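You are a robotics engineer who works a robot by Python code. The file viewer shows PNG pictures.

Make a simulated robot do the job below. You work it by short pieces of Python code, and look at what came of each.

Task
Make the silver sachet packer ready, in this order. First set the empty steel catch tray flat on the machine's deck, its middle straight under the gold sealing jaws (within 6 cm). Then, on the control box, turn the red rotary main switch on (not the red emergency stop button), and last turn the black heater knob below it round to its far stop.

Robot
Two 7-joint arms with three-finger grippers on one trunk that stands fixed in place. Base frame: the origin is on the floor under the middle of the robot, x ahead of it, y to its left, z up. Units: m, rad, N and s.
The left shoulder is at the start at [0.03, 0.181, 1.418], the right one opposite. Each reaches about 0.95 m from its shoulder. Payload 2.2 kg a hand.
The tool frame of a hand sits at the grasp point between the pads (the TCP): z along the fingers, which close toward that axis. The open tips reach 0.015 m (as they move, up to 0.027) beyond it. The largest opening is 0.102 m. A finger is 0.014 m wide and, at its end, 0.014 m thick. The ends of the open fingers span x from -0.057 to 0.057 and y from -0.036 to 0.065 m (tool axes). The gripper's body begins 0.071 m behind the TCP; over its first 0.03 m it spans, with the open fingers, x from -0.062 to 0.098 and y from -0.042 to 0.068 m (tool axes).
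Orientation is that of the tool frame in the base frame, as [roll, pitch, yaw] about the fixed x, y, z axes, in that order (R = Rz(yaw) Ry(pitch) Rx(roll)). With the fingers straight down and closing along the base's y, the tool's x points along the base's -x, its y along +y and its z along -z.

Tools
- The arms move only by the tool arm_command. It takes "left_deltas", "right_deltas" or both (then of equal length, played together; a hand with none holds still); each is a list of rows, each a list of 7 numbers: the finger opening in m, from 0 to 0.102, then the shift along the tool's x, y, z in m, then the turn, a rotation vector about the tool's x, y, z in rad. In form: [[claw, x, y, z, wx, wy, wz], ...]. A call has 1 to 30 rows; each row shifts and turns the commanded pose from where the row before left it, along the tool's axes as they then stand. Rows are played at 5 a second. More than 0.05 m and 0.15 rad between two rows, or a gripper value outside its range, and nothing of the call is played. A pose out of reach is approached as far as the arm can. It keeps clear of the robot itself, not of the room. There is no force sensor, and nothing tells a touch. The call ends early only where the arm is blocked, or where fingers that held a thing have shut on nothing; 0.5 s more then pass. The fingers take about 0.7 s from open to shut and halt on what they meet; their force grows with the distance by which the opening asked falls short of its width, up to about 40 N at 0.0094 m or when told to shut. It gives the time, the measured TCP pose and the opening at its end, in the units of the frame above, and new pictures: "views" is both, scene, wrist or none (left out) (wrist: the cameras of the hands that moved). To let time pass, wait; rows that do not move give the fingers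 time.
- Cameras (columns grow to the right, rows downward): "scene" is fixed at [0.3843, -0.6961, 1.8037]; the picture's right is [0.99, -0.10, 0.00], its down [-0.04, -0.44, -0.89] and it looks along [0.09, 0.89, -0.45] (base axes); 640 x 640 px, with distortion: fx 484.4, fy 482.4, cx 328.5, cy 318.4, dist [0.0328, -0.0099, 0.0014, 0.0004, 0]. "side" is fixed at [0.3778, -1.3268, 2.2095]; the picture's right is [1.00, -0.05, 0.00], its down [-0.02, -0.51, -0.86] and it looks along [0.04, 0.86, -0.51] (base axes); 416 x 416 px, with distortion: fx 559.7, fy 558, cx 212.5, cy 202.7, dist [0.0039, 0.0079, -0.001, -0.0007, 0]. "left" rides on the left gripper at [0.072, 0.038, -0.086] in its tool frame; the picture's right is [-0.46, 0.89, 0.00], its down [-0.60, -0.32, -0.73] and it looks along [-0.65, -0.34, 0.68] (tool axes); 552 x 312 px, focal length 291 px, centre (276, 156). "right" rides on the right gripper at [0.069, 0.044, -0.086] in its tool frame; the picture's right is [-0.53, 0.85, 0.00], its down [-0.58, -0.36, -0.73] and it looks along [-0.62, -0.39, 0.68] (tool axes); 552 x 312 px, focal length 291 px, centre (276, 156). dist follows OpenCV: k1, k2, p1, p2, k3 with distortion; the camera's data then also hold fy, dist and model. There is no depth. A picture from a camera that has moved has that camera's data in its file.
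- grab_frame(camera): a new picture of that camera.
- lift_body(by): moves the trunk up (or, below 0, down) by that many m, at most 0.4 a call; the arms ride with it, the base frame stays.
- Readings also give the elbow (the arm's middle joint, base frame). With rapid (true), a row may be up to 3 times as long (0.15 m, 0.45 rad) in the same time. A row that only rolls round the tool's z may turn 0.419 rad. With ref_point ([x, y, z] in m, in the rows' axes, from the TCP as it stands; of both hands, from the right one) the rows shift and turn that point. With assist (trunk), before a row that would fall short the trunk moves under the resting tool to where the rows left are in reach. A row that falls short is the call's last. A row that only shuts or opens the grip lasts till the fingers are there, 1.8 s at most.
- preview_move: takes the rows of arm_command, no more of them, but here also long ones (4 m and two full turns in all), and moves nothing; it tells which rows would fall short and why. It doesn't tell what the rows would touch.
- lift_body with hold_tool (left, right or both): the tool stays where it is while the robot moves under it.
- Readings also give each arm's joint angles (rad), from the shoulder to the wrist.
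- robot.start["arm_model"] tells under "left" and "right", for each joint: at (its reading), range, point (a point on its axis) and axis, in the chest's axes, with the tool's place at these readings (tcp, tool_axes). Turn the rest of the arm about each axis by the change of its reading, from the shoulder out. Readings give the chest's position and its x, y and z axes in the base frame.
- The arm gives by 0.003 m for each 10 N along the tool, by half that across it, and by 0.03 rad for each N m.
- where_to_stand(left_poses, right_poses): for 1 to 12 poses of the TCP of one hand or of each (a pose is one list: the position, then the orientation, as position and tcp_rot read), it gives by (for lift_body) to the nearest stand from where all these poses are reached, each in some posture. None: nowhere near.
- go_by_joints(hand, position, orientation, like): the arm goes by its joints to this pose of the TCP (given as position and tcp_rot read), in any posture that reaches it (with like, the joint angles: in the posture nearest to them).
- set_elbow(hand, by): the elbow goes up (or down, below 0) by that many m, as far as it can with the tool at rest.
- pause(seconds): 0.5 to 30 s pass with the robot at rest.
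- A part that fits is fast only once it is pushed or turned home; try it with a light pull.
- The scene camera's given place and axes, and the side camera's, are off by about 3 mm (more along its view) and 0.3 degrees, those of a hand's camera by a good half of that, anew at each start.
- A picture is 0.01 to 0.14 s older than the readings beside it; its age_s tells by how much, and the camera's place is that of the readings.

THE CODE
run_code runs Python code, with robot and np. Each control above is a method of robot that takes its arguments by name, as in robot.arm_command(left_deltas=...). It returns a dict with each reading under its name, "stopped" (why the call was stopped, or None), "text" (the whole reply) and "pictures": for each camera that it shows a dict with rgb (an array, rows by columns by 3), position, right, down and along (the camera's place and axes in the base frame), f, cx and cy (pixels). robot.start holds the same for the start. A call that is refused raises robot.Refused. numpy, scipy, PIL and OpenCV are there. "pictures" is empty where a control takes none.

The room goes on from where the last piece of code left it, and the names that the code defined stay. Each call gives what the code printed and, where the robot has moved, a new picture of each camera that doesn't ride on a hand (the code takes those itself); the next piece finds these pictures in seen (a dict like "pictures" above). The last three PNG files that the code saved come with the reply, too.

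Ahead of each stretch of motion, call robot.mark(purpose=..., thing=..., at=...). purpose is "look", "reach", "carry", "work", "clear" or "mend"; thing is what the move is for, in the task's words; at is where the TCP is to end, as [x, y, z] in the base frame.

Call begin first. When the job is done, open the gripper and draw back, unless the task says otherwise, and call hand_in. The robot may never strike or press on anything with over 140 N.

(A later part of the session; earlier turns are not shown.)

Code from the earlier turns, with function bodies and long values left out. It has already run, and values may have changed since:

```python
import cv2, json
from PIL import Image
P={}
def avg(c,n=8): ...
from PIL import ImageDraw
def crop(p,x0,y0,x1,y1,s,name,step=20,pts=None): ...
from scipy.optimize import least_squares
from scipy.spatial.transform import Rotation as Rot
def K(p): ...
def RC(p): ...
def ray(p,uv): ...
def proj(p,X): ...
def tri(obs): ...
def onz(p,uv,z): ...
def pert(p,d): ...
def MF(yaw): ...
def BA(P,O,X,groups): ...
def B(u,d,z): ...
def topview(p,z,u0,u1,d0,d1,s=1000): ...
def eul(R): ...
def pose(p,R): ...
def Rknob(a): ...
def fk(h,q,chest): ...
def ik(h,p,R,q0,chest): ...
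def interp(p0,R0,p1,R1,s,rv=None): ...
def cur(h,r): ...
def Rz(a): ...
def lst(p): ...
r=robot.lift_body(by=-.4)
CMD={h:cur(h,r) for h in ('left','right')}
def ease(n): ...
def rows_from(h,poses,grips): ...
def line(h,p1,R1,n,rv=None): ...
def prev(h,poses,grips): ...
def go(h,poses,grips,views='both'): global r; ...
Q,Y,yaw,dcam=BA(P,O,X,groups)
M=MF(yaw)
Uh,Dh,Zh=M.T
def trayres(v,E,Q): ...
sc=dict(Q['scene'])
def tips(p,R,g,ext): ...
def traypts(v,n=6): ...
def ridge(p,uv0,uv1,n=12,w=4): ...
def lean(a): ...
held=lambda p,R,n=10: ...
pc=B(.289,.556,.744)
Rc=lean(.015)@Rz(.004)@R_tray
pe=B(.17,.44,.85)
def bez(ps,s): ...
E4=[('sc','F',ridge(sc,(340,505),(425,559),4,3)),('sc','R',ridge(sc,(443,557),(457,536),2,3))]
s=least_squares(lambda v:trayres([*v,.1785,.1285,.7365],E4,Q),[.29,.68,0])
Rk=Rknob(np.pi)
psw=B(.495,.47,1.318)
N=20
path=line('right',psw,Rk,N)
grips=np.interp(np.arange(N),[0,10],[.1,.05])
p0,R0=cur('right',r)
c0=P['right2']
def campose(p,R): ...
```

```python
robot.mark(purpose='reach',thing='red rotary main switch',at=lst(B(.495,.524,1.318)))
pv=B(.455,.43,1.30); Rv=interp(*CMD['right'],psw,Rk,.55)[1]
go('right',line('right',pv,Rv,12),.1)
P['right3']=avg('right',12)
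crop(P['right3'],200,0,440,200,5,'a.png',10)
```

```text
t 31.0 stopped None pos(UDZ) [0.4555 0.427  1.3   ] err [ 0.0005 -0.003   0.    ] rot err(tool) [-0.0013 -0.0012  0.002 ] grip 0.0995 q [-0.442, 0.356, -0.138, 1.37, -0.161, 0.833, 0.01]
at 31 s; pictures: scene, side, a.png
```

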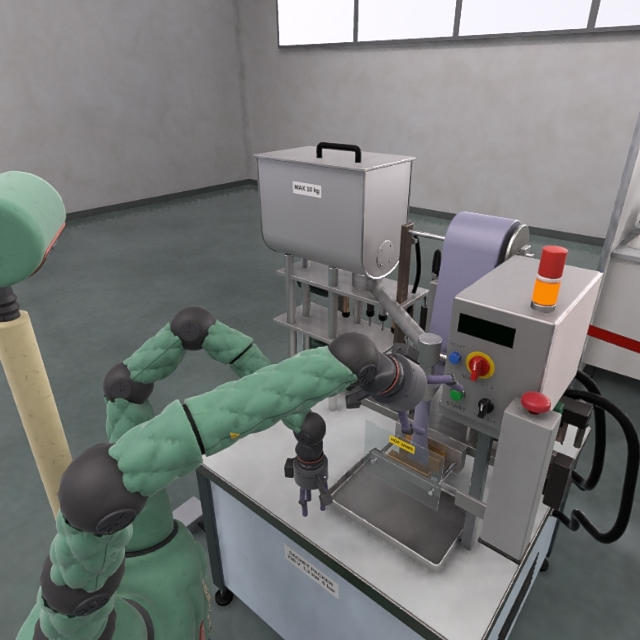

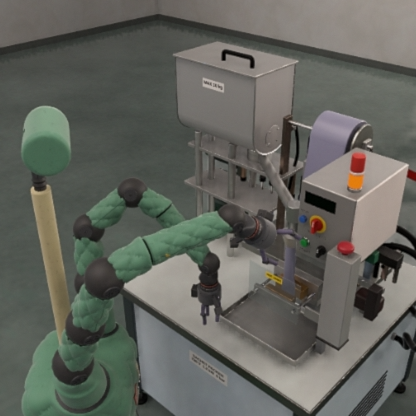

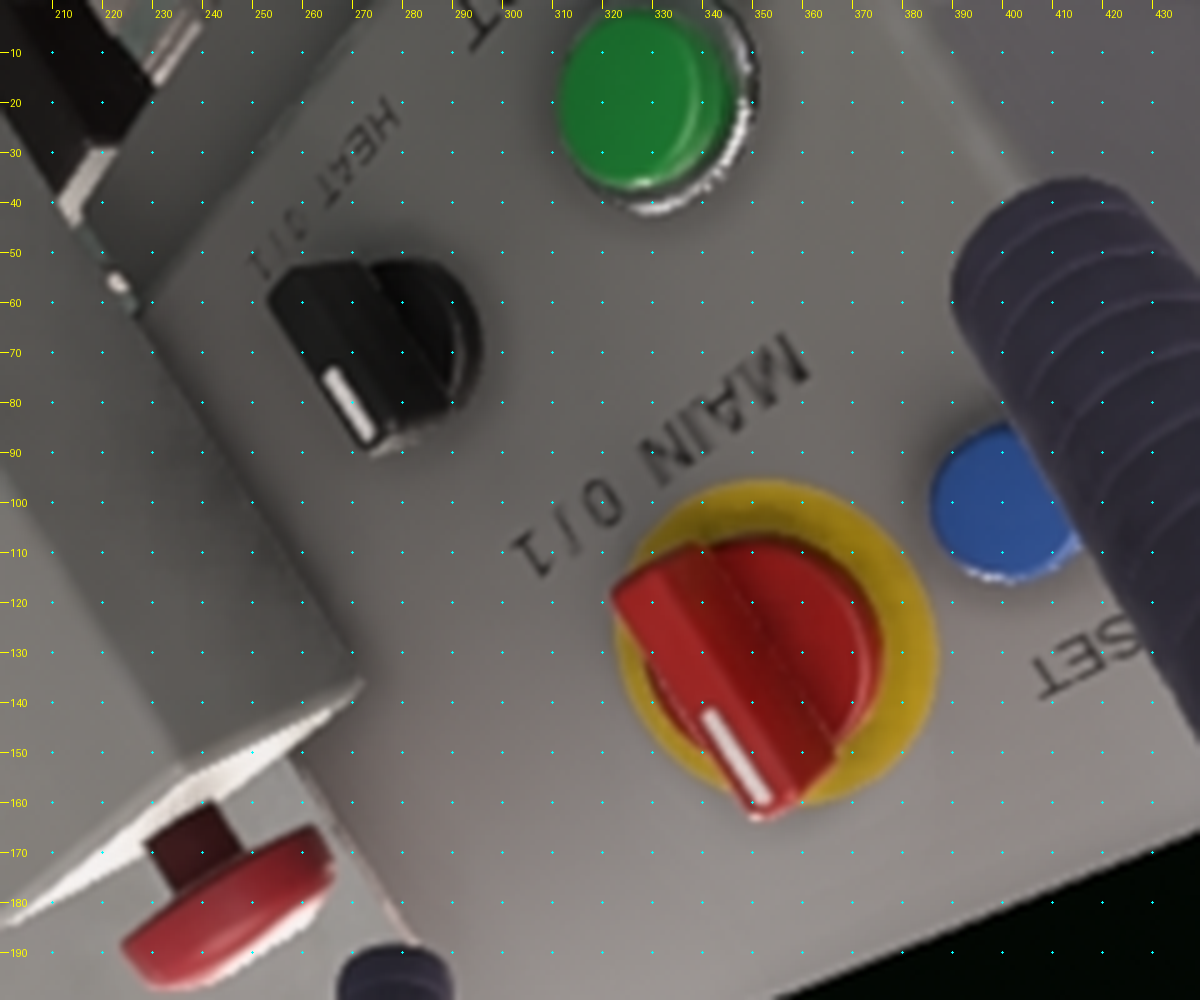

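```python
Q['right3']=P['right3']
for k,o in dict(red_in=dict(right3=(341,141.8),scene=(473.8,369.6)),red_out=dict(right3=(352.8,160.2),scene=(475,361)),blk_in=dict(right3=(265,73.5),scene=(480.8,410.4)),blk_out=dict(right3=(273.8,87.6),scene=(481.6,404.2)),yellow=dict(right3=(354.8,128),scene=(479.7,364.5)),green=dict(right3=(325.5,19),scene=(455.6,394.4)),eTLb=dict(right3=(272,136),scene=(514,398.4))).items():
    x,e=tri([(Q[c],uv) for c,uv in o.items()]); print(k,x@M,e.round(1))
def frontview(p,d,u0,u1,z0,z1,s=5000):
    us=np.arange(u0,u1,1/s); zs=np.arange(z1,z0,-1/s); UU,ZZ=np.meshgrid(us,zs)
    pts=np.stack([UU.ravel(),np.full(UU.size,d),ZZ.ravel()],1)@M.T
    uv=proj(p,pts).reshape(UU.shape+(2,)).astype(np.float32)
    im=Image.fromarray(cv2.remap(p['rgb'],uv[...,0],uv[...,1],cv2.INTER_CUBIC)); dr=ImageDraw.Draw(im)
    for u in np.arange(np.ceil(u0*100)/100,u1,.01):
        dr.text(((u-u0)*s,0),f'{u:.2f}',fill=(255,255,0))
        for z in np.arange(np.ceil(z0*100)/100,z1,.01):
            x=(u-u0)*s;y=(z1-z)*s; dr.ellipse([x-1,y-1,x+1,y+1],fill=(0,255,255)); dr.text((0,y),f'{z:.2f}',fill=(255,255,0))
    return im
def hcat(ims,name):
    W=sum(i.width for i in ims);H=max(i.height for i in ims); o=Image.new('RGB',(W,H)); x=0
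    for i in ims: o.paste(i,(x,0)); x+=i.width
    o.save(name)
hcat([frontview(Q[c],.563,.45,.56,1.19,1.36) for c in ('right3','scene')],'a.png')
hcat([frontview(Q[c],.535,.45,.56,1.19,1.36) for c in ('right3','scene')],'b.png')
```

```text
red_in [0.4946 0.5337 1.3189] [-0.1 -0.  -0.1 -0.3]
red_out [0.4948 0.5341 1.3359] [0.2 0.1 0.1 0.4]
blk_in [0.5196 0.5337 1.2373] [ 0.  0. -0.  0.]
blk_out [0.5194 0.5331 1.2516] [ 0.1  0.  -0.   0.2]
yellow [0.4936 0.5625 1.3162] [-0.2 -0.1 -0.2 -0.6]
green [0.4597 0.5525 1.2356] [0.1 0.1 0.  0.4]
eTLb [0.5682 0.5528 1.2794] [-0.6 -0.3 -0.  -1.3]
at 31 s; pictures: a.png, b.png
```

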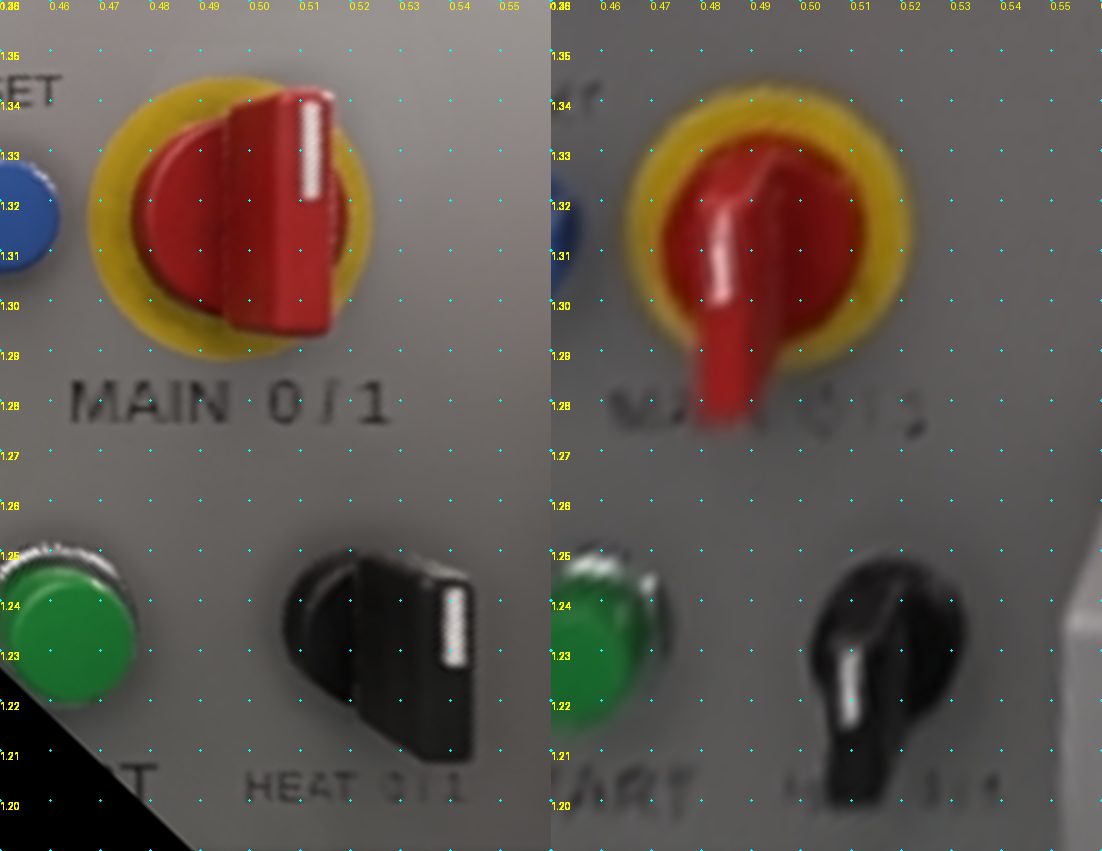

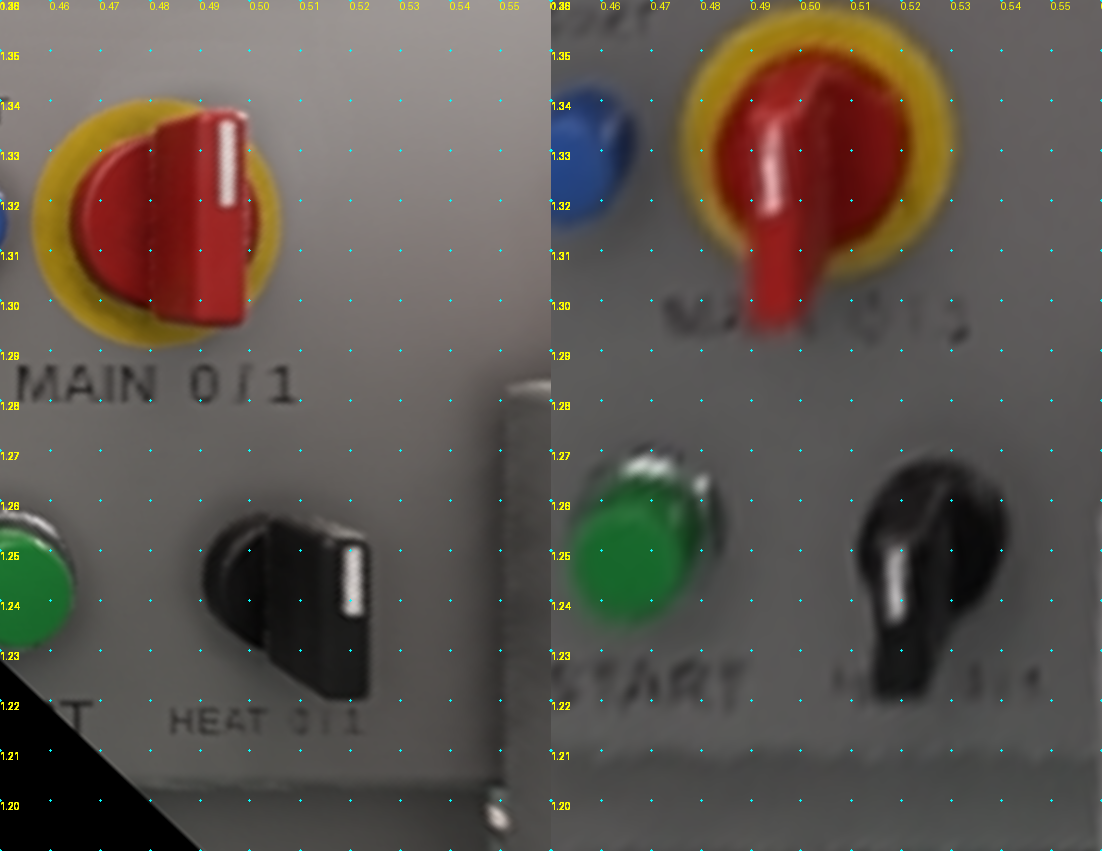

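```python
def kpose(u,z,d,a,off):
    R=Rknob(np.pi+a); return B(u,d,z)-R@np.array([0,off,0]),R
RU,RZ=.4945,1.3165
p1,R1=kpose(RU,RZ,.492,0,.004); pa,Ra=CMD['right']
path=[(bez([pa,p1-Dh*.04,p1],s),interp(pa,Ra,p1,R1,s)[1]) for s in ease(11)]
g=np.interp(np.arange(11),[0,5],[.085,.044])
prev('right',path,g); go('right',path,g)
P['right4']=Q['right4']=avg('right'); p,R=cur('right',r)
crop(P['right4'],130,0,430,220,4,'a.png',10,pts=proj(P['right4'],tips(p,R,r['right_grip_width'],.027)+[B(.4946,.5337,1.3189),B(.4948,.5341,1.3359)]))
hcat([frontview(Q[c],.5345,.45,.54,1.27,1.36,6000) for c in ('right3','right4')],'b.png')
```

```text
max step 0.0096 0.093
every row is in reach
t 34.4 stopped None pos(UDZ) [0.4974 0.4895 1.3166] err [-0.0011 -0.0025  0.0001] rot err(tool) [0.0035 0.     0.0008] grip 0.0415 q [-0.229, 0.312, 0.127, 1.391, 1.541, 0.504, -1.925]
at 34 s; pictures: scene, side, a.png, b.png
```

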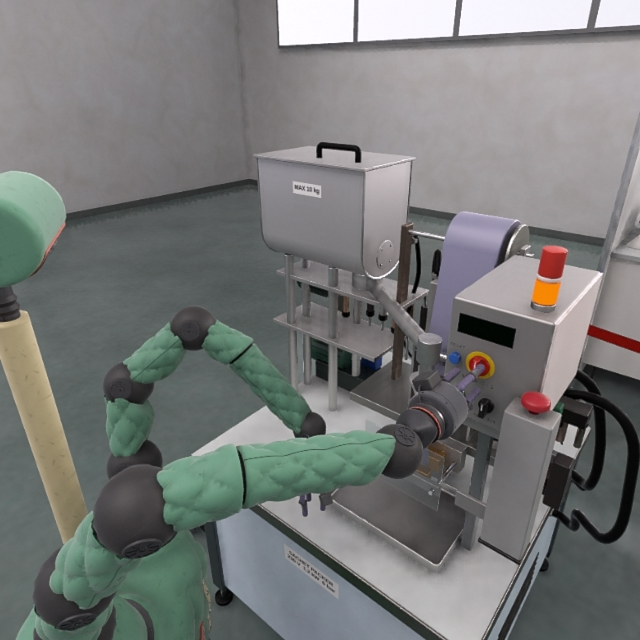

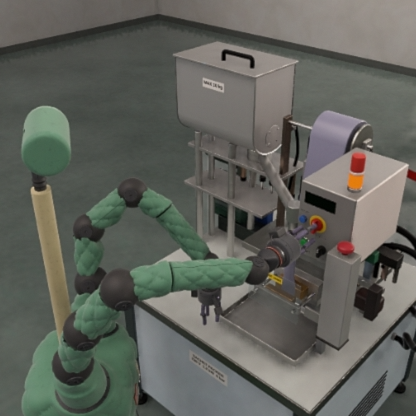

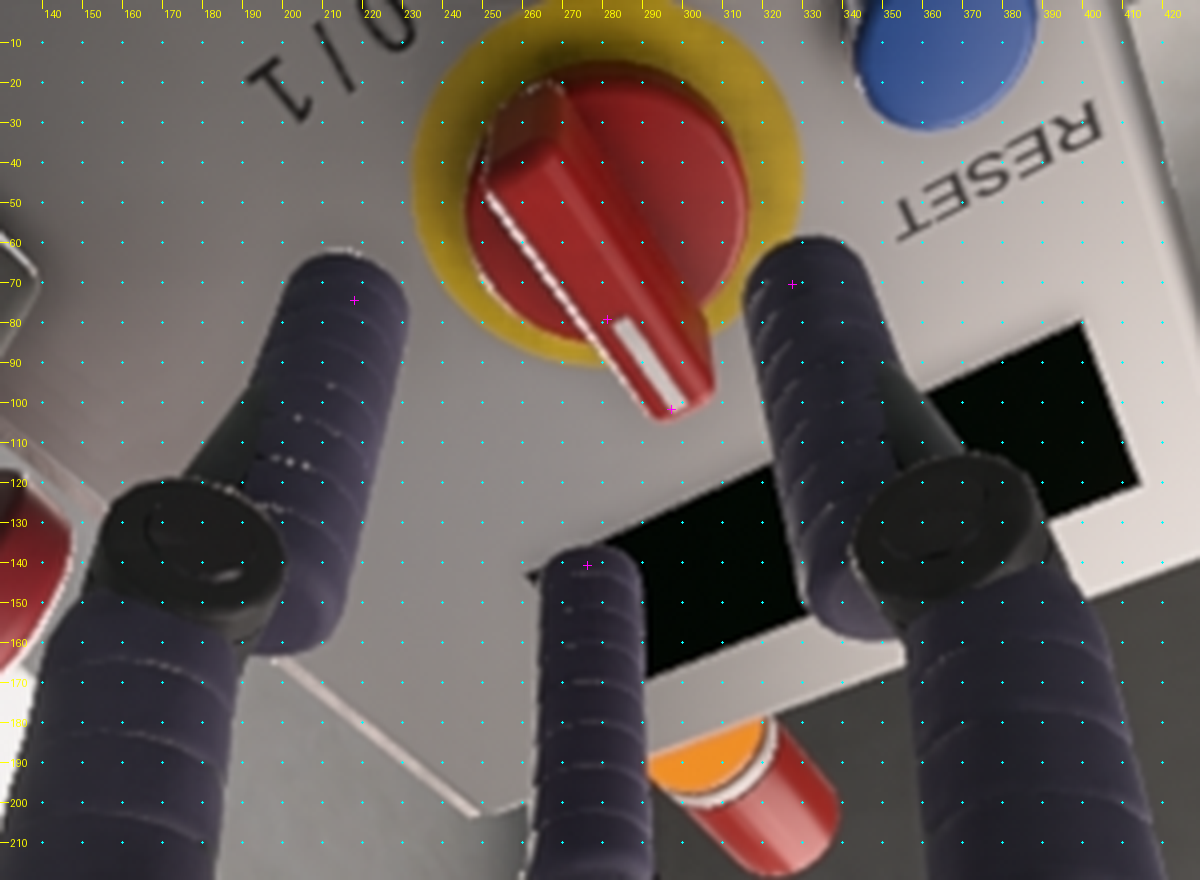

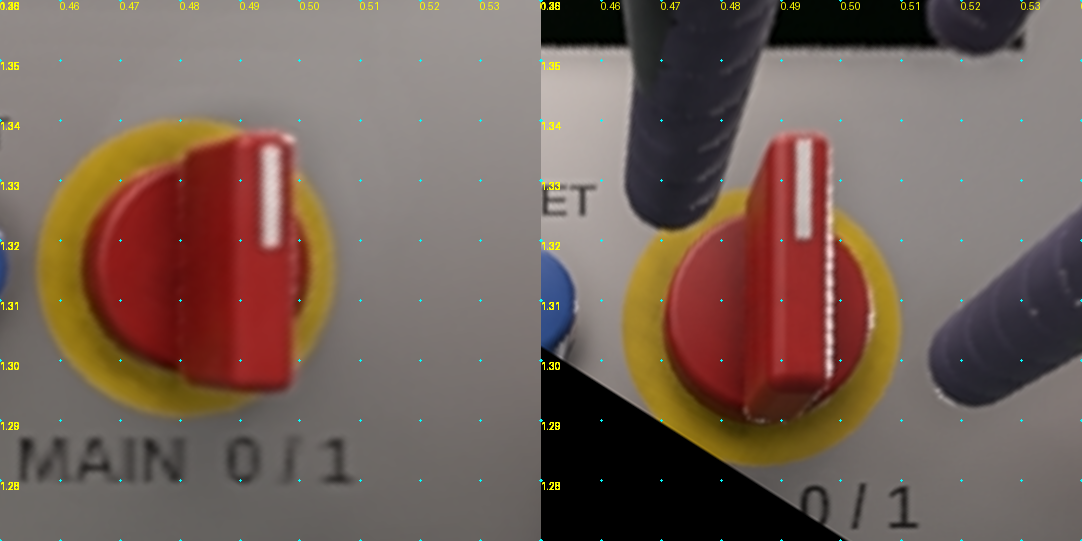

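```python
RU,RZ=.4938,1.3168; RD=.524
p1,R1=kpose(RU,RZ,RD,0,.004)
go('right',line('right',p1,R1,5)+[(p1,R1)]*2,[.044,.044,.04,.036,.036,.012,.012])
a=avg('right',2)
robot.mark(purpose='work',thing='red rotary main switch',at=lst(kpose(RU,RZ,RD,np.pi/2,.004)[0]))
if .013<r['right_grip_width']<.023:
    go('right',[kpose(RU,RZ,RD,t,.004) for t in (.05,.11,.17)],.012)
b=avg('right',2)
hcat([Image.fromarray(x['rgb']).crop((170,0,390,230)).resize((660,690),Image.LANCZOS) for x in (a,b)],'a.png')
```

```text
t 37.2 stopped None pos(UDZ) [0.4973 0.5212 1.3175] err [-0.0005 -0.0028  0.0007] rot err(tool) [ 0.0035 -0.0046 -0.0014] grip 0.017 q [-0.257, 0.396, 0.112, 1.306, 1.52, 0.482, -1.897]
t 38.3 stopped None pos(UDZ) [0.4975 0.5211 1.3174] err [-0.0002 -0.0029  0.0013] rot err(tool) [ 0.0012 -0.0031 -0.0012] grip 0.017 q [-0.258, 0.403, 0.096, 1.316, 1.522, 0.478, -1.728]
at 38 s; pictures: scene, side, a.png
```

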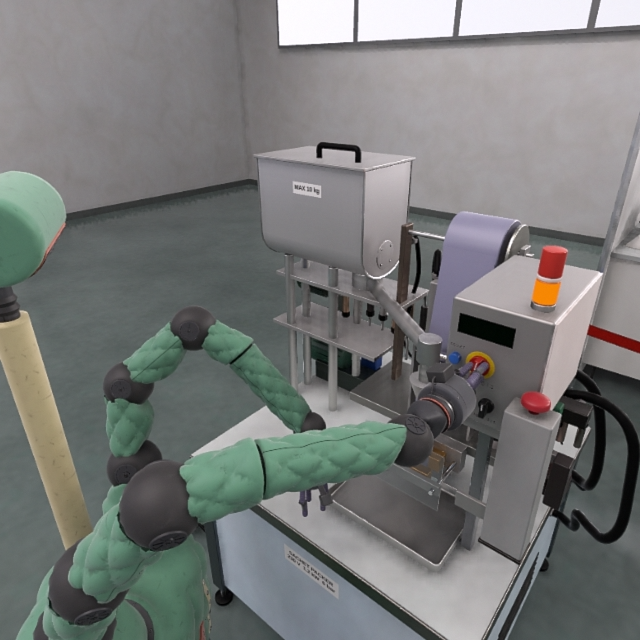

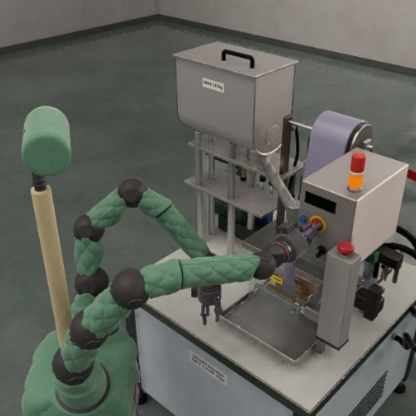

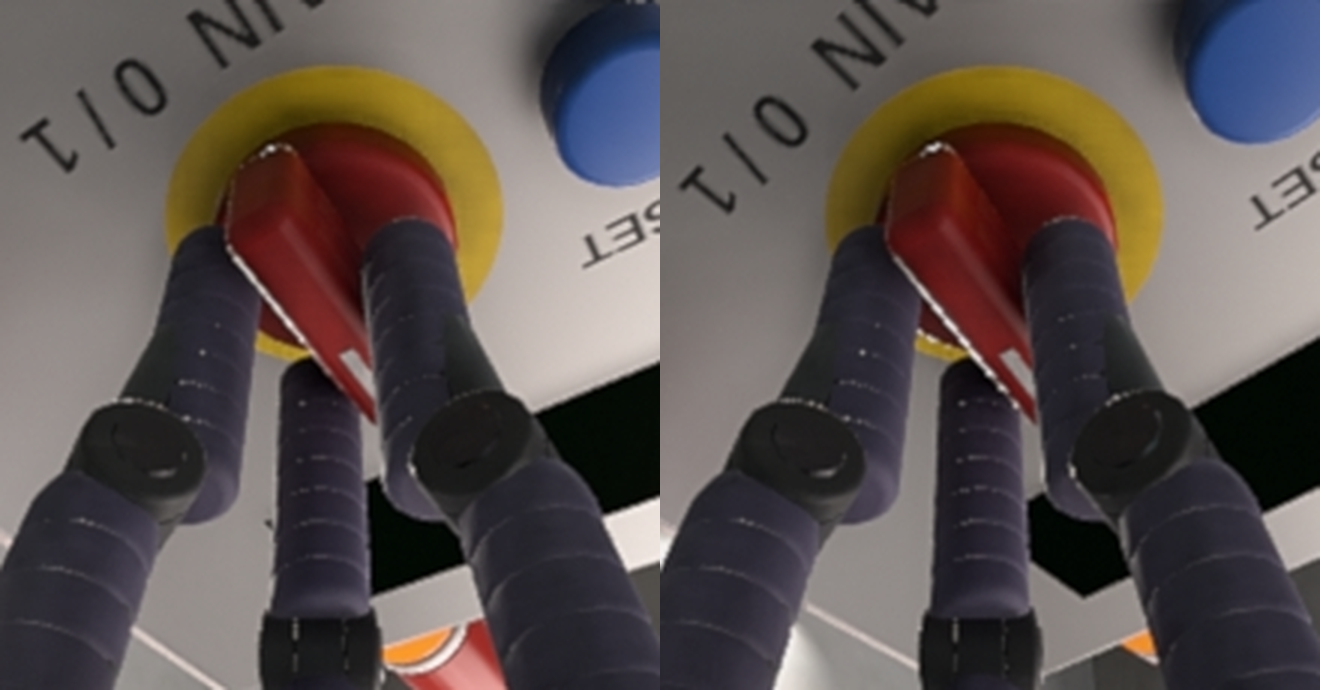

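```python
def rollerr(): return Rot.from_matrix(CMD['right'][1].T@cur('right',r)[1]).as_rotvec()[2]
ang=.17; g0=r['right_grip_width']; ims=[]
for tgt in (.86,1.57):
    n=int(np.ceil((tgt-ang)/.12))
    go('right',[kpose(RU,RZ,RD,t,.004) for t in np.linspace(ang,tgt,n+1)[1:]],.012); ang=tgt; ims.append(avg('right',2))
    if r['stopped'] or abs(rollerr())>.015 or r['right_grip_width']>g0+.001: break
hcat([Image.fromarray(x['rgb']).crop((170,0,390,230)).resize((660,690),Image.LANCZOS) for x in ims],'a.png')
sc['rgb']=avg('scene',4)['rgb']; crop(sc,420,240,620,450,4,'b.png')
```

```text
t 40.2 stopped None pos(UDZ) [0.4961 0.5201 1.3149] err [-0.0003 -0.0039  0.0011] rot err(tool) [ 0.0014 -0.0025 -0.0012] grip 0.017 q [-0.258, 0.429, 0.042, 1.358, 1.539, 0.476, -1.061]
t 42.0 stopped None pos(UDZ) [0.4944 0.5202 1.3143] err [ 0.0006 -0.0038  0.0015] rot err(tool) [ 0.0012 -0.0043 -0.0012] grip 0.017 q [-0.26, 0.447, -0.002, 1.395, 1.562, 0.473, -0.375]
at 42 s; pictures: scene, side, a.png, b.png
```

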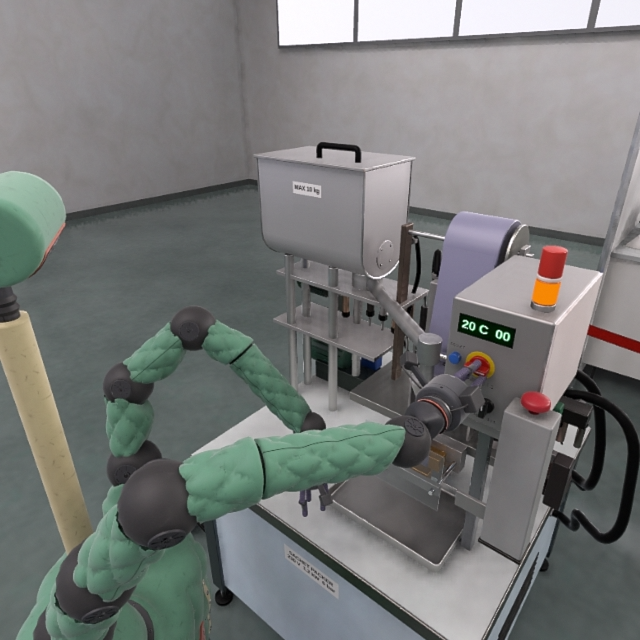

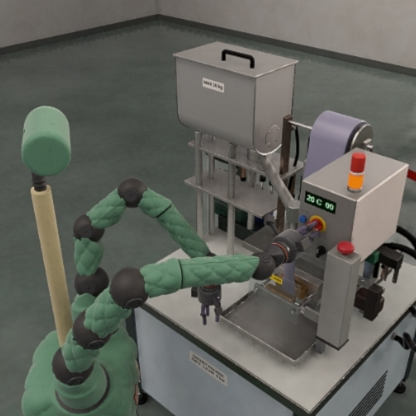

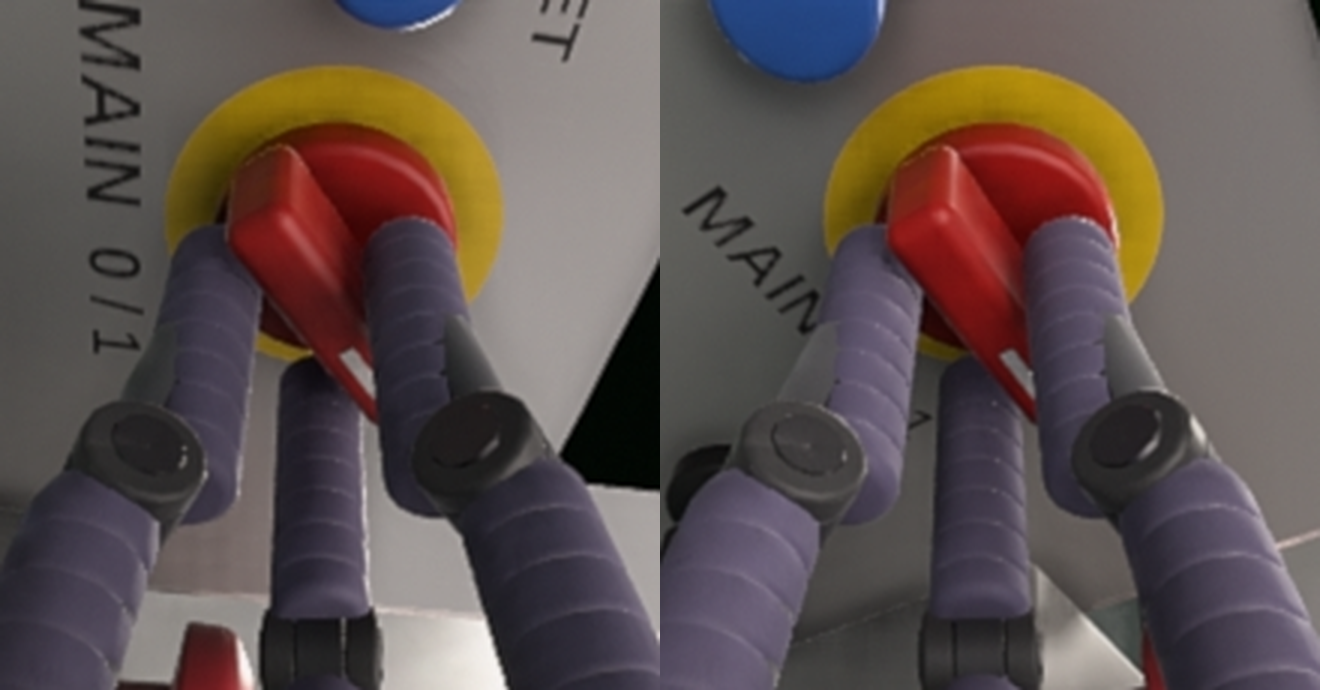

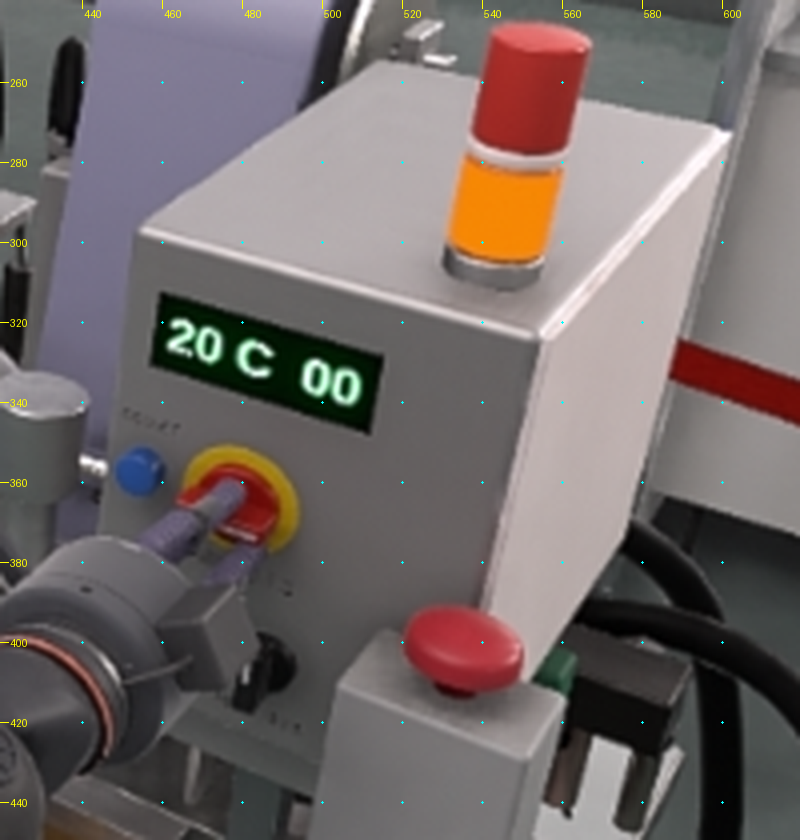

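```python
a=ims[-1]
go('right',[kpose(RU,RZ,RD,1.63,.004)],.012); b=avg('right',2)
hcat([Image.fromarray(x['rgb']).crop((170,0,390,230)).resize((660,690),Image.LANCZOS) for x in (a,b)],'a.png')
```

```text
t 42.6 stopped None pos(UDZ) [0.4941 0.5202 1.3141] err [ 0.0005 -0.0038  0.0013] rot err(tool) [-0.001  -0.0043 -0.0402] grip 0.017 q [-0.262, 0.447, -0.003, 1.395, 1.564, 0.471, -0.354]
at 43 s; pictures: scene, side, a.png
```

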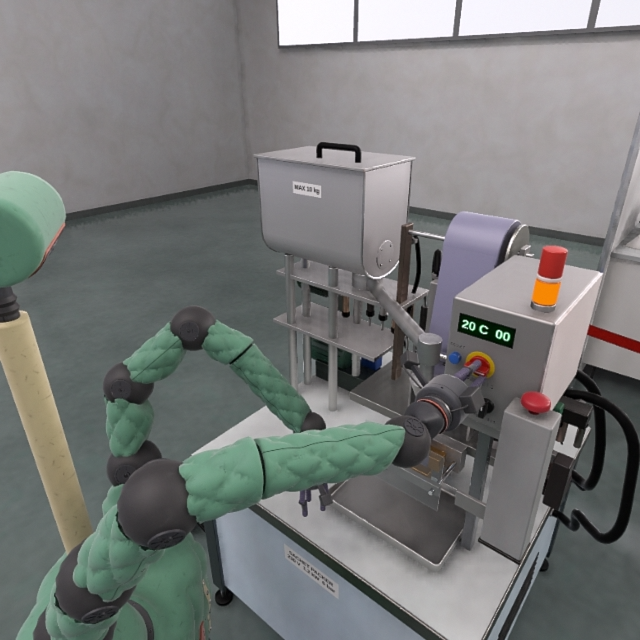

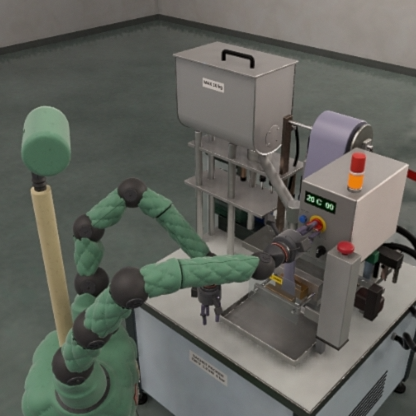

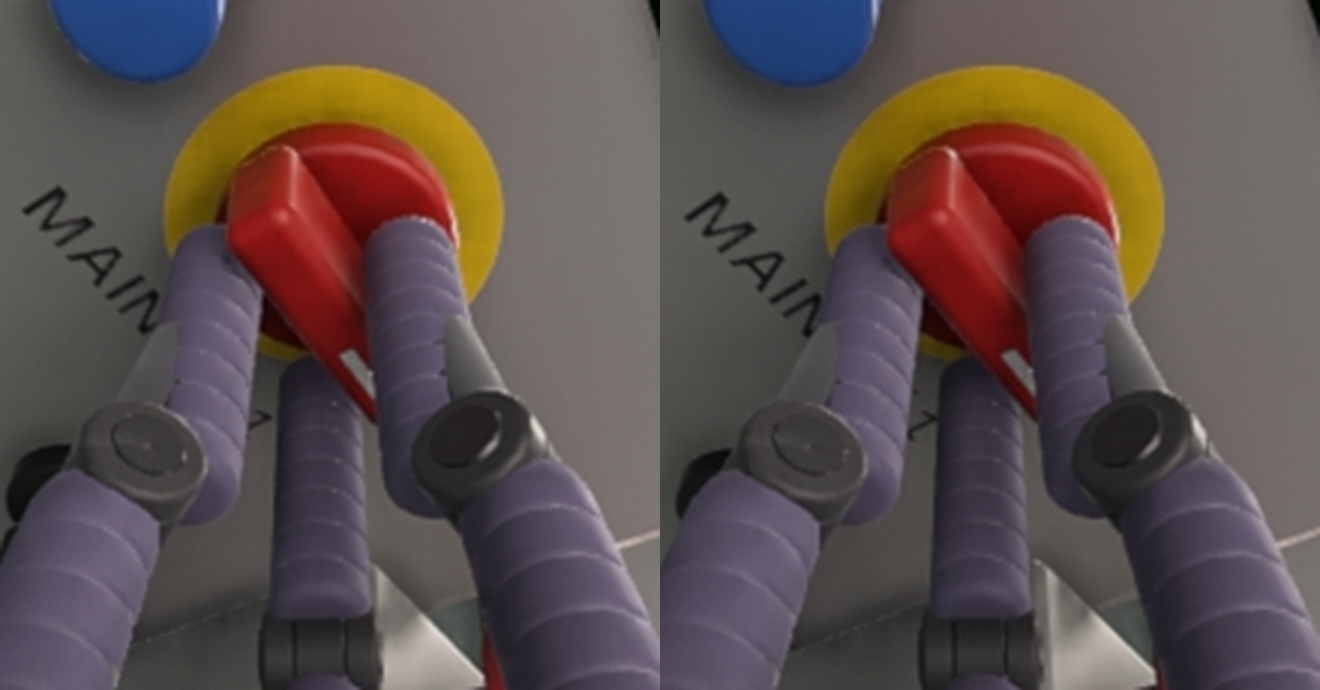

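```python
KU,KZ,KO=.5194,1.2368,.0033
robot.mark(purpose='clear',thing='red rotary main switch',at=lst(kpose(RU,RZ,.497,1.58,.004)[0]))
pr=kpose(RU,RZ,RD,1.58,.004)
go('right',[pr,pr]+[kpose(RU,RZ,d,1.58,.004) for d in (.519,.509,.497)],[.012,.038,.038,.038,.038],views='none')
robot.mark(purpose='reach',thing='black heater knob',at=lst(kpose(KU,KZ,.525,0,KO)[0]))
pa,Ra=CMD['right']; p1,R1=kpose(KU,KZ,.495,0,KO)
path=[(bez([pa,pa-Dh*.012,p1-Dh*.012,p1],s),interp(pa,Ra,p1,R1,s)[1]) for s in ease(15)]
go('right',path,.038)
P['right5']=Q['right5']=avg('right'); p,R=cur('right',r)
crop(P['right5'],130,0,430,220,4,'a.png',10,pts=proj(P['right5'],[B(.5196,.5337,1.2373),B(.5194,.5331,1.2516)]))
hcat([frontview(Q[c],.5335,.475,.565,1.19,1.28,6000) for c in ('right3','right5')],'b.png')
```

```text
t 44.5 stopped None pos(UDZ) [0.4923 0.4955 1.314 ] err [-0.0014 -0.0015  0.0012] rot err(tool) [-0.0028 -0.0013  0.0028] grip 0.036 q [-0.239, 0.374, 0.014, 1.464, 1.585, 0.496, -0.391]
t 48.0 stopped None pos(UDZ) [0.5213 0.4925 1.2389] err [-0.0014 -0.0025  0.0021] rot err(tool) [-0.0035 -0.0014  0.0067] grip 0.036 q [-0.141, 0.367, 0.175, 1.445, 1.749, 0.606, -2.203]
at 48 s; pictures: scene, side, a.png, b.png
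```

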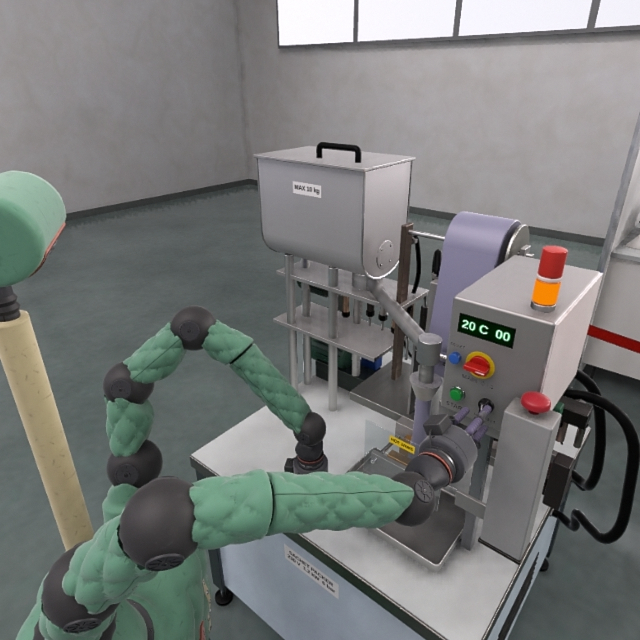

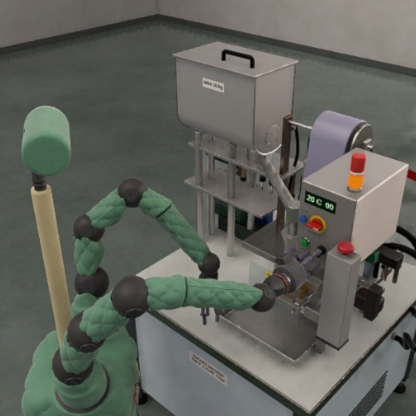

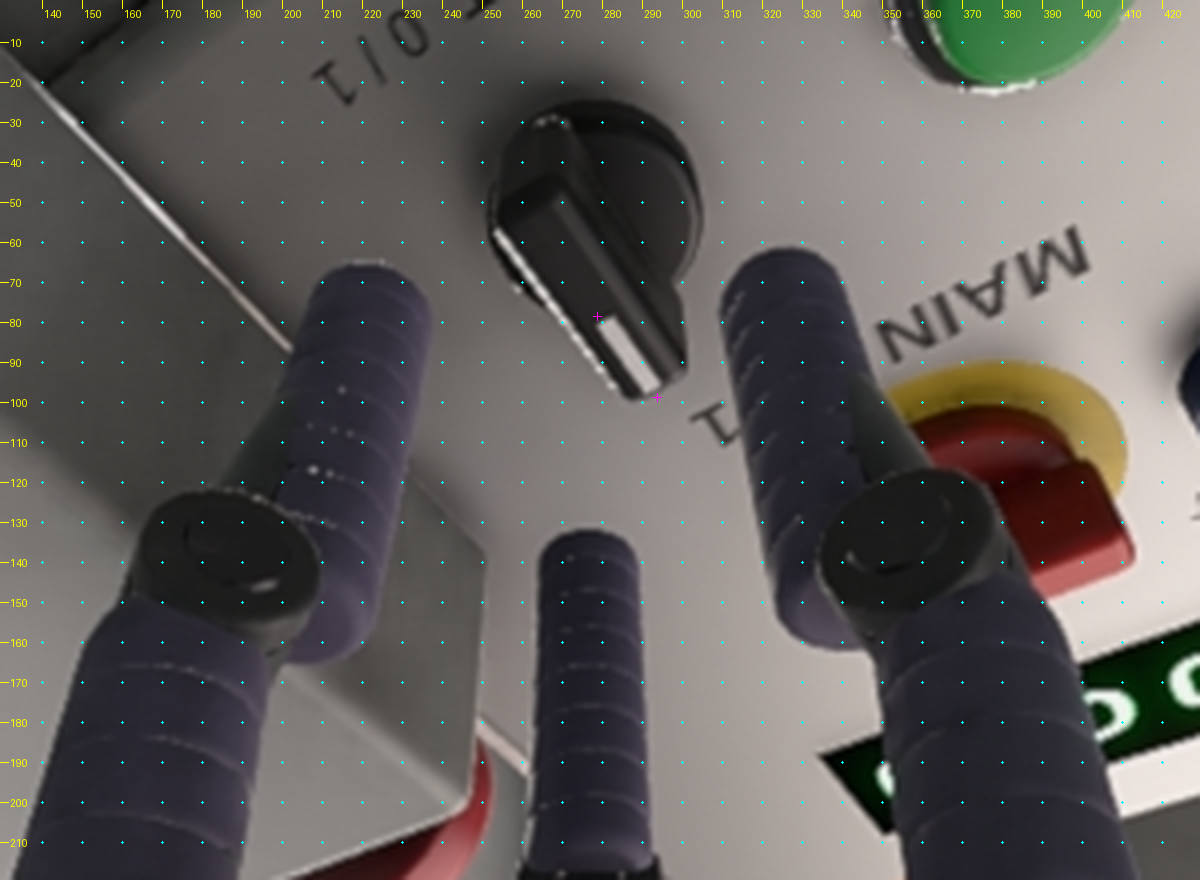

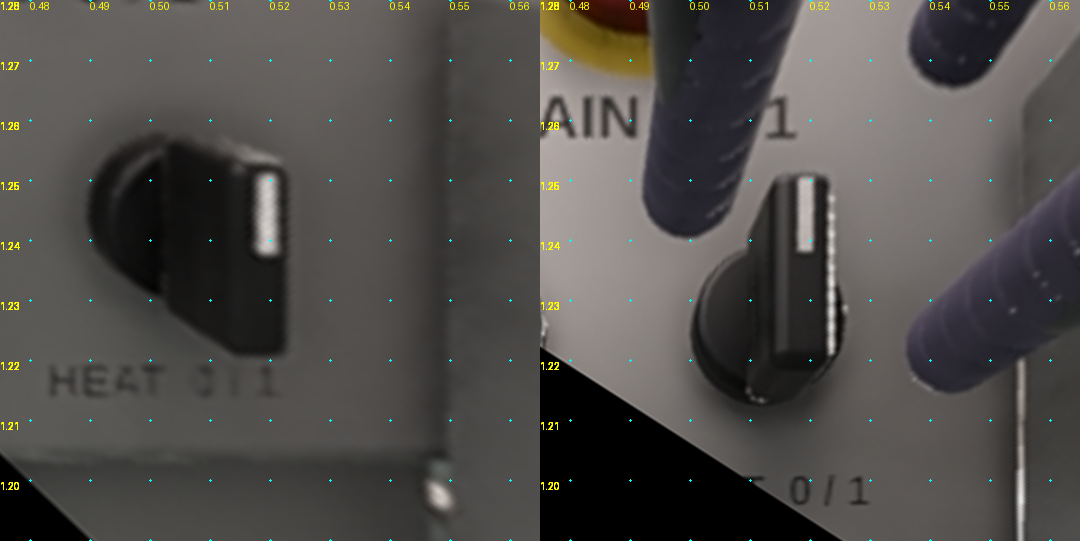

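```python
KU,KZ,KD=.5203,1.2351,.525
p1,R1=kpose(KU,KZ,KD,0,KO)
go('right',line('right',p1,R1,5)+[(p1,R1)]*2,[.038,.038,.034,.034,.034,.012,.012])
ims=[avg('right',2)]; g0=r['right_grip_width']; ang=0
robot.mark(purpose='work',thing='black heater knob',at=lst(kpose(KU,KZ,KD,np.pi/2,KO)[0]))
if .0125<g0<.022:
  for tgt in (.08,.83,1.09,1.57):
    n=int(np.ceil((tgt-ang)/.13))
    go('right',[kpose(KU,KZ,KD,t,KO) for t in np.linspace(ang,tgt,n+1)[1:]],.012,views='none'); ang=tgt
    if r['stopped'] or abs(rollerr())>.015 or r['right_grip_width']>g0+.001: break
ims.append(avg('right',2))
hcat([Image.fromarray(x['rgb']).crop((170,0,390,230)).resize((660,690),Image.LANCZOS) for x in ims],'a.png')
sc['rgb']=avg('scene',4)['rgb']; crop(sc,420,240,620,470,4,'b.png')
```

```text
t 50.7 stopped None pos(UDZ) [0.5235 0.5222 1.2364] err [-0.0001 -0.0028  0.0013] rot err(tool) [ 0.0015 -0.0068 -0.    ] grip 0.0167 q [-0.171, 0.44, 0.169, 1.367, 1.759, 0.576, -2.204]
t 51.4 stopped None pos(UDZ) [0.5234 0.5222 1.2361] err [-0.0002 -0.0028  0.0013] rot err(tool) [ 0.0013 -0.0038 -0.0023] grip 0.0167 q [-0.171, 0.445, 0.161, 1.37, 1.758, 0.576, -2.124]
t 53.2 stopped None pos(UDZ) [0.5202 0.5233 1.235 ] err [-0.0023 -0.0017  0.0023] rot err(tool) [-0.0009 -0.0032  0.0008] grip 0.0167 q [-0.171, 0.471, 0.103, 1.415, 1.78, 0.576, -1.396]
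t 54.4 stopped None pos(UDZ) [0.5198 0.5216 1.233 ] err [-0.002  -0.0034  0.0008] rot err(tool) [-0.0011  0.0006 -0.0282] grip 0.0167 q [-0.171, 0.482, 0.087, 1.424, 1.775, 0.581, -1.164]
at 54 s; pictures: scene, side, a.png, b.png
```

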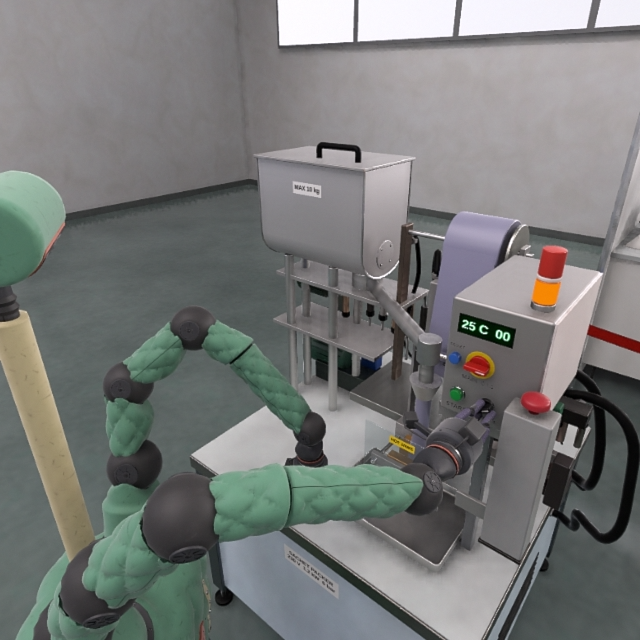

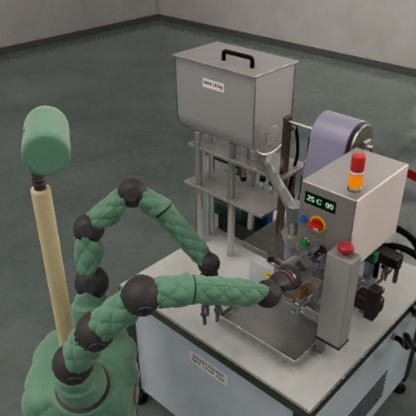

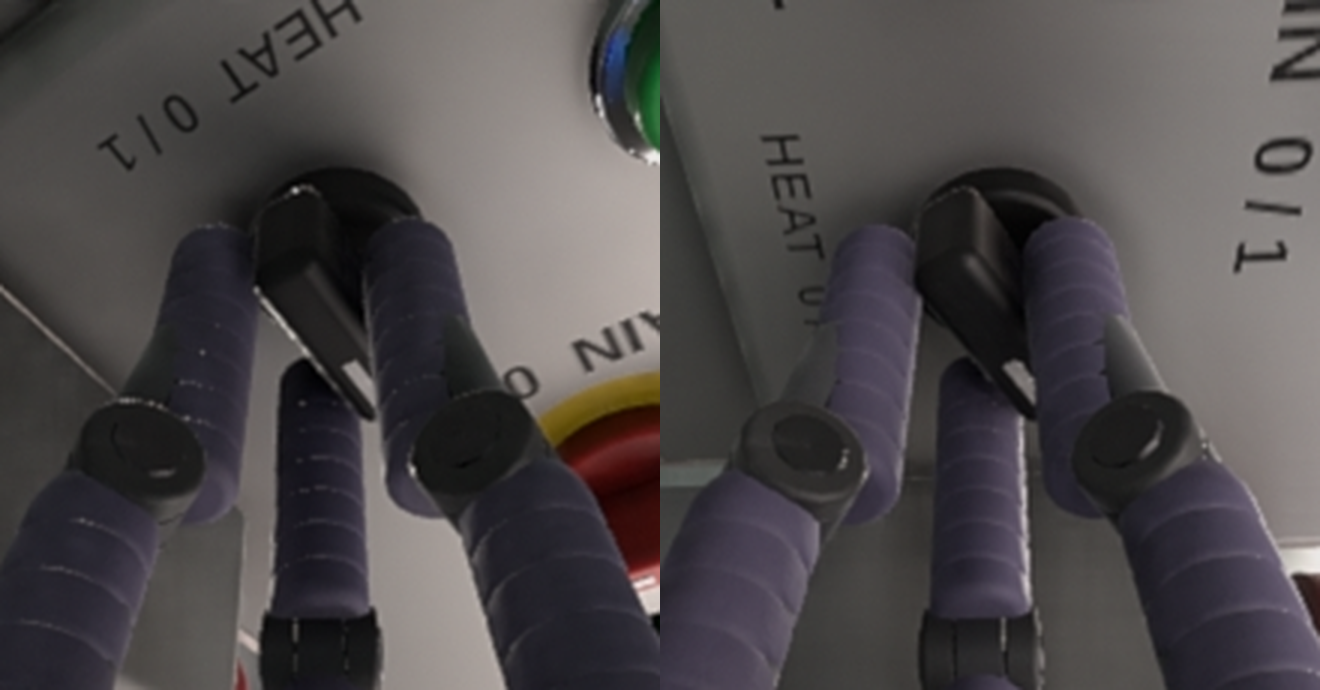

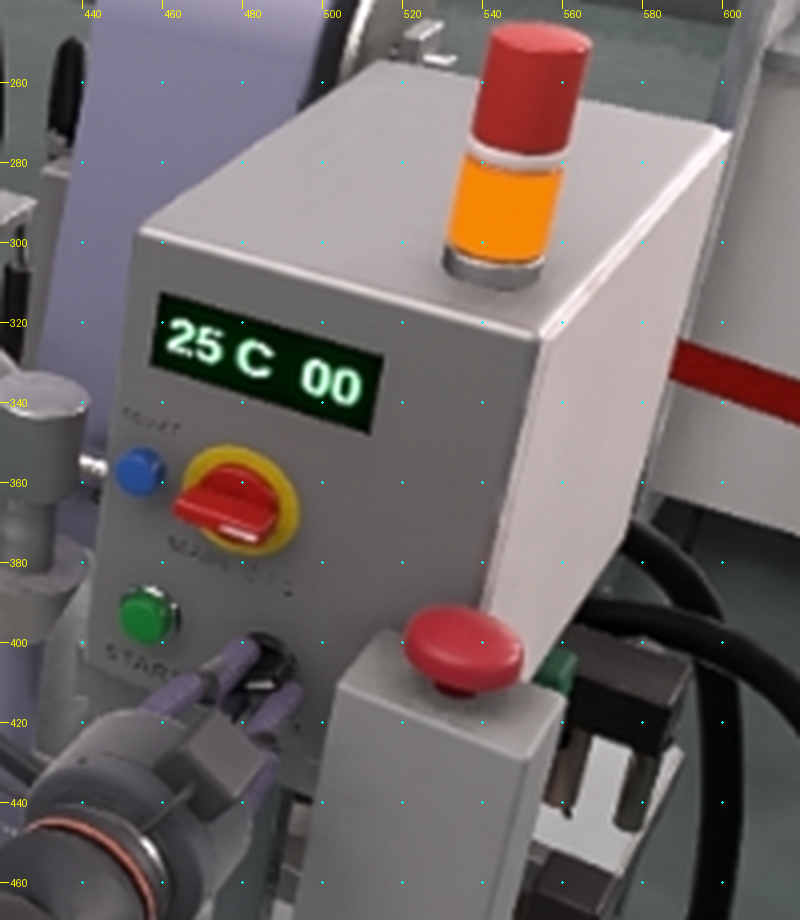

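```python
pr=kpose(KU-.001,KZ,KD,1.055,KO); pe,Re=kpose(KU-.001,KZ,.40,1.055,KO)
robot.mark(purpose='clear',thing='black heater knob',at=lst(pe))
path=[pr,pr]+[interp(*pr,pe,Re,s) for s in ease(8)]
go('right',path,[.012,.034,.034,.034,.034,.034,.05,.06,.06,.06])
sc['rgb']=avg('scene',8)['rgb']; crop(sc,420,240,620,470,4,'b.png'); crop(sc,290,400,520,600,4,'c.png')
frontview(sc,.5335,.44,.56,1.19,1.36).save('a.png')
E4=[('sc','F',ridge(sc,(390,536.5),(425,559),3,3)),('sc','R',ridge(sc,(443,557),(457,536),2,3))]
s=least_squares(lambda v:trayres([*v,.1785,.1285,.7365],E4,Q),[.29,.68,0]); print('tray',s.x,s.fun.round(1),'off',np.linalg.norm(s.x[:2]-[.32,.696]))
```

```text
t 57.3 stopped None pos(UDZ) [0.5213 0.3978 1.2325] err [ 0.0003 -0.0022  0.0003] rot err(tool) [-0.0047 -0.0003  0.0048] grip 0.0574 q [-0.023, 0.182, 0.145, 1.716, 1.747, 0.719, -1.21]
tray [0.2912 0.6791 0.0135] [-0.4  0.5 -0.  -0.3  0.3] off 0.0334191076165706
at 57 s; pictures: scene, side, b.png, c.png, a.png
```

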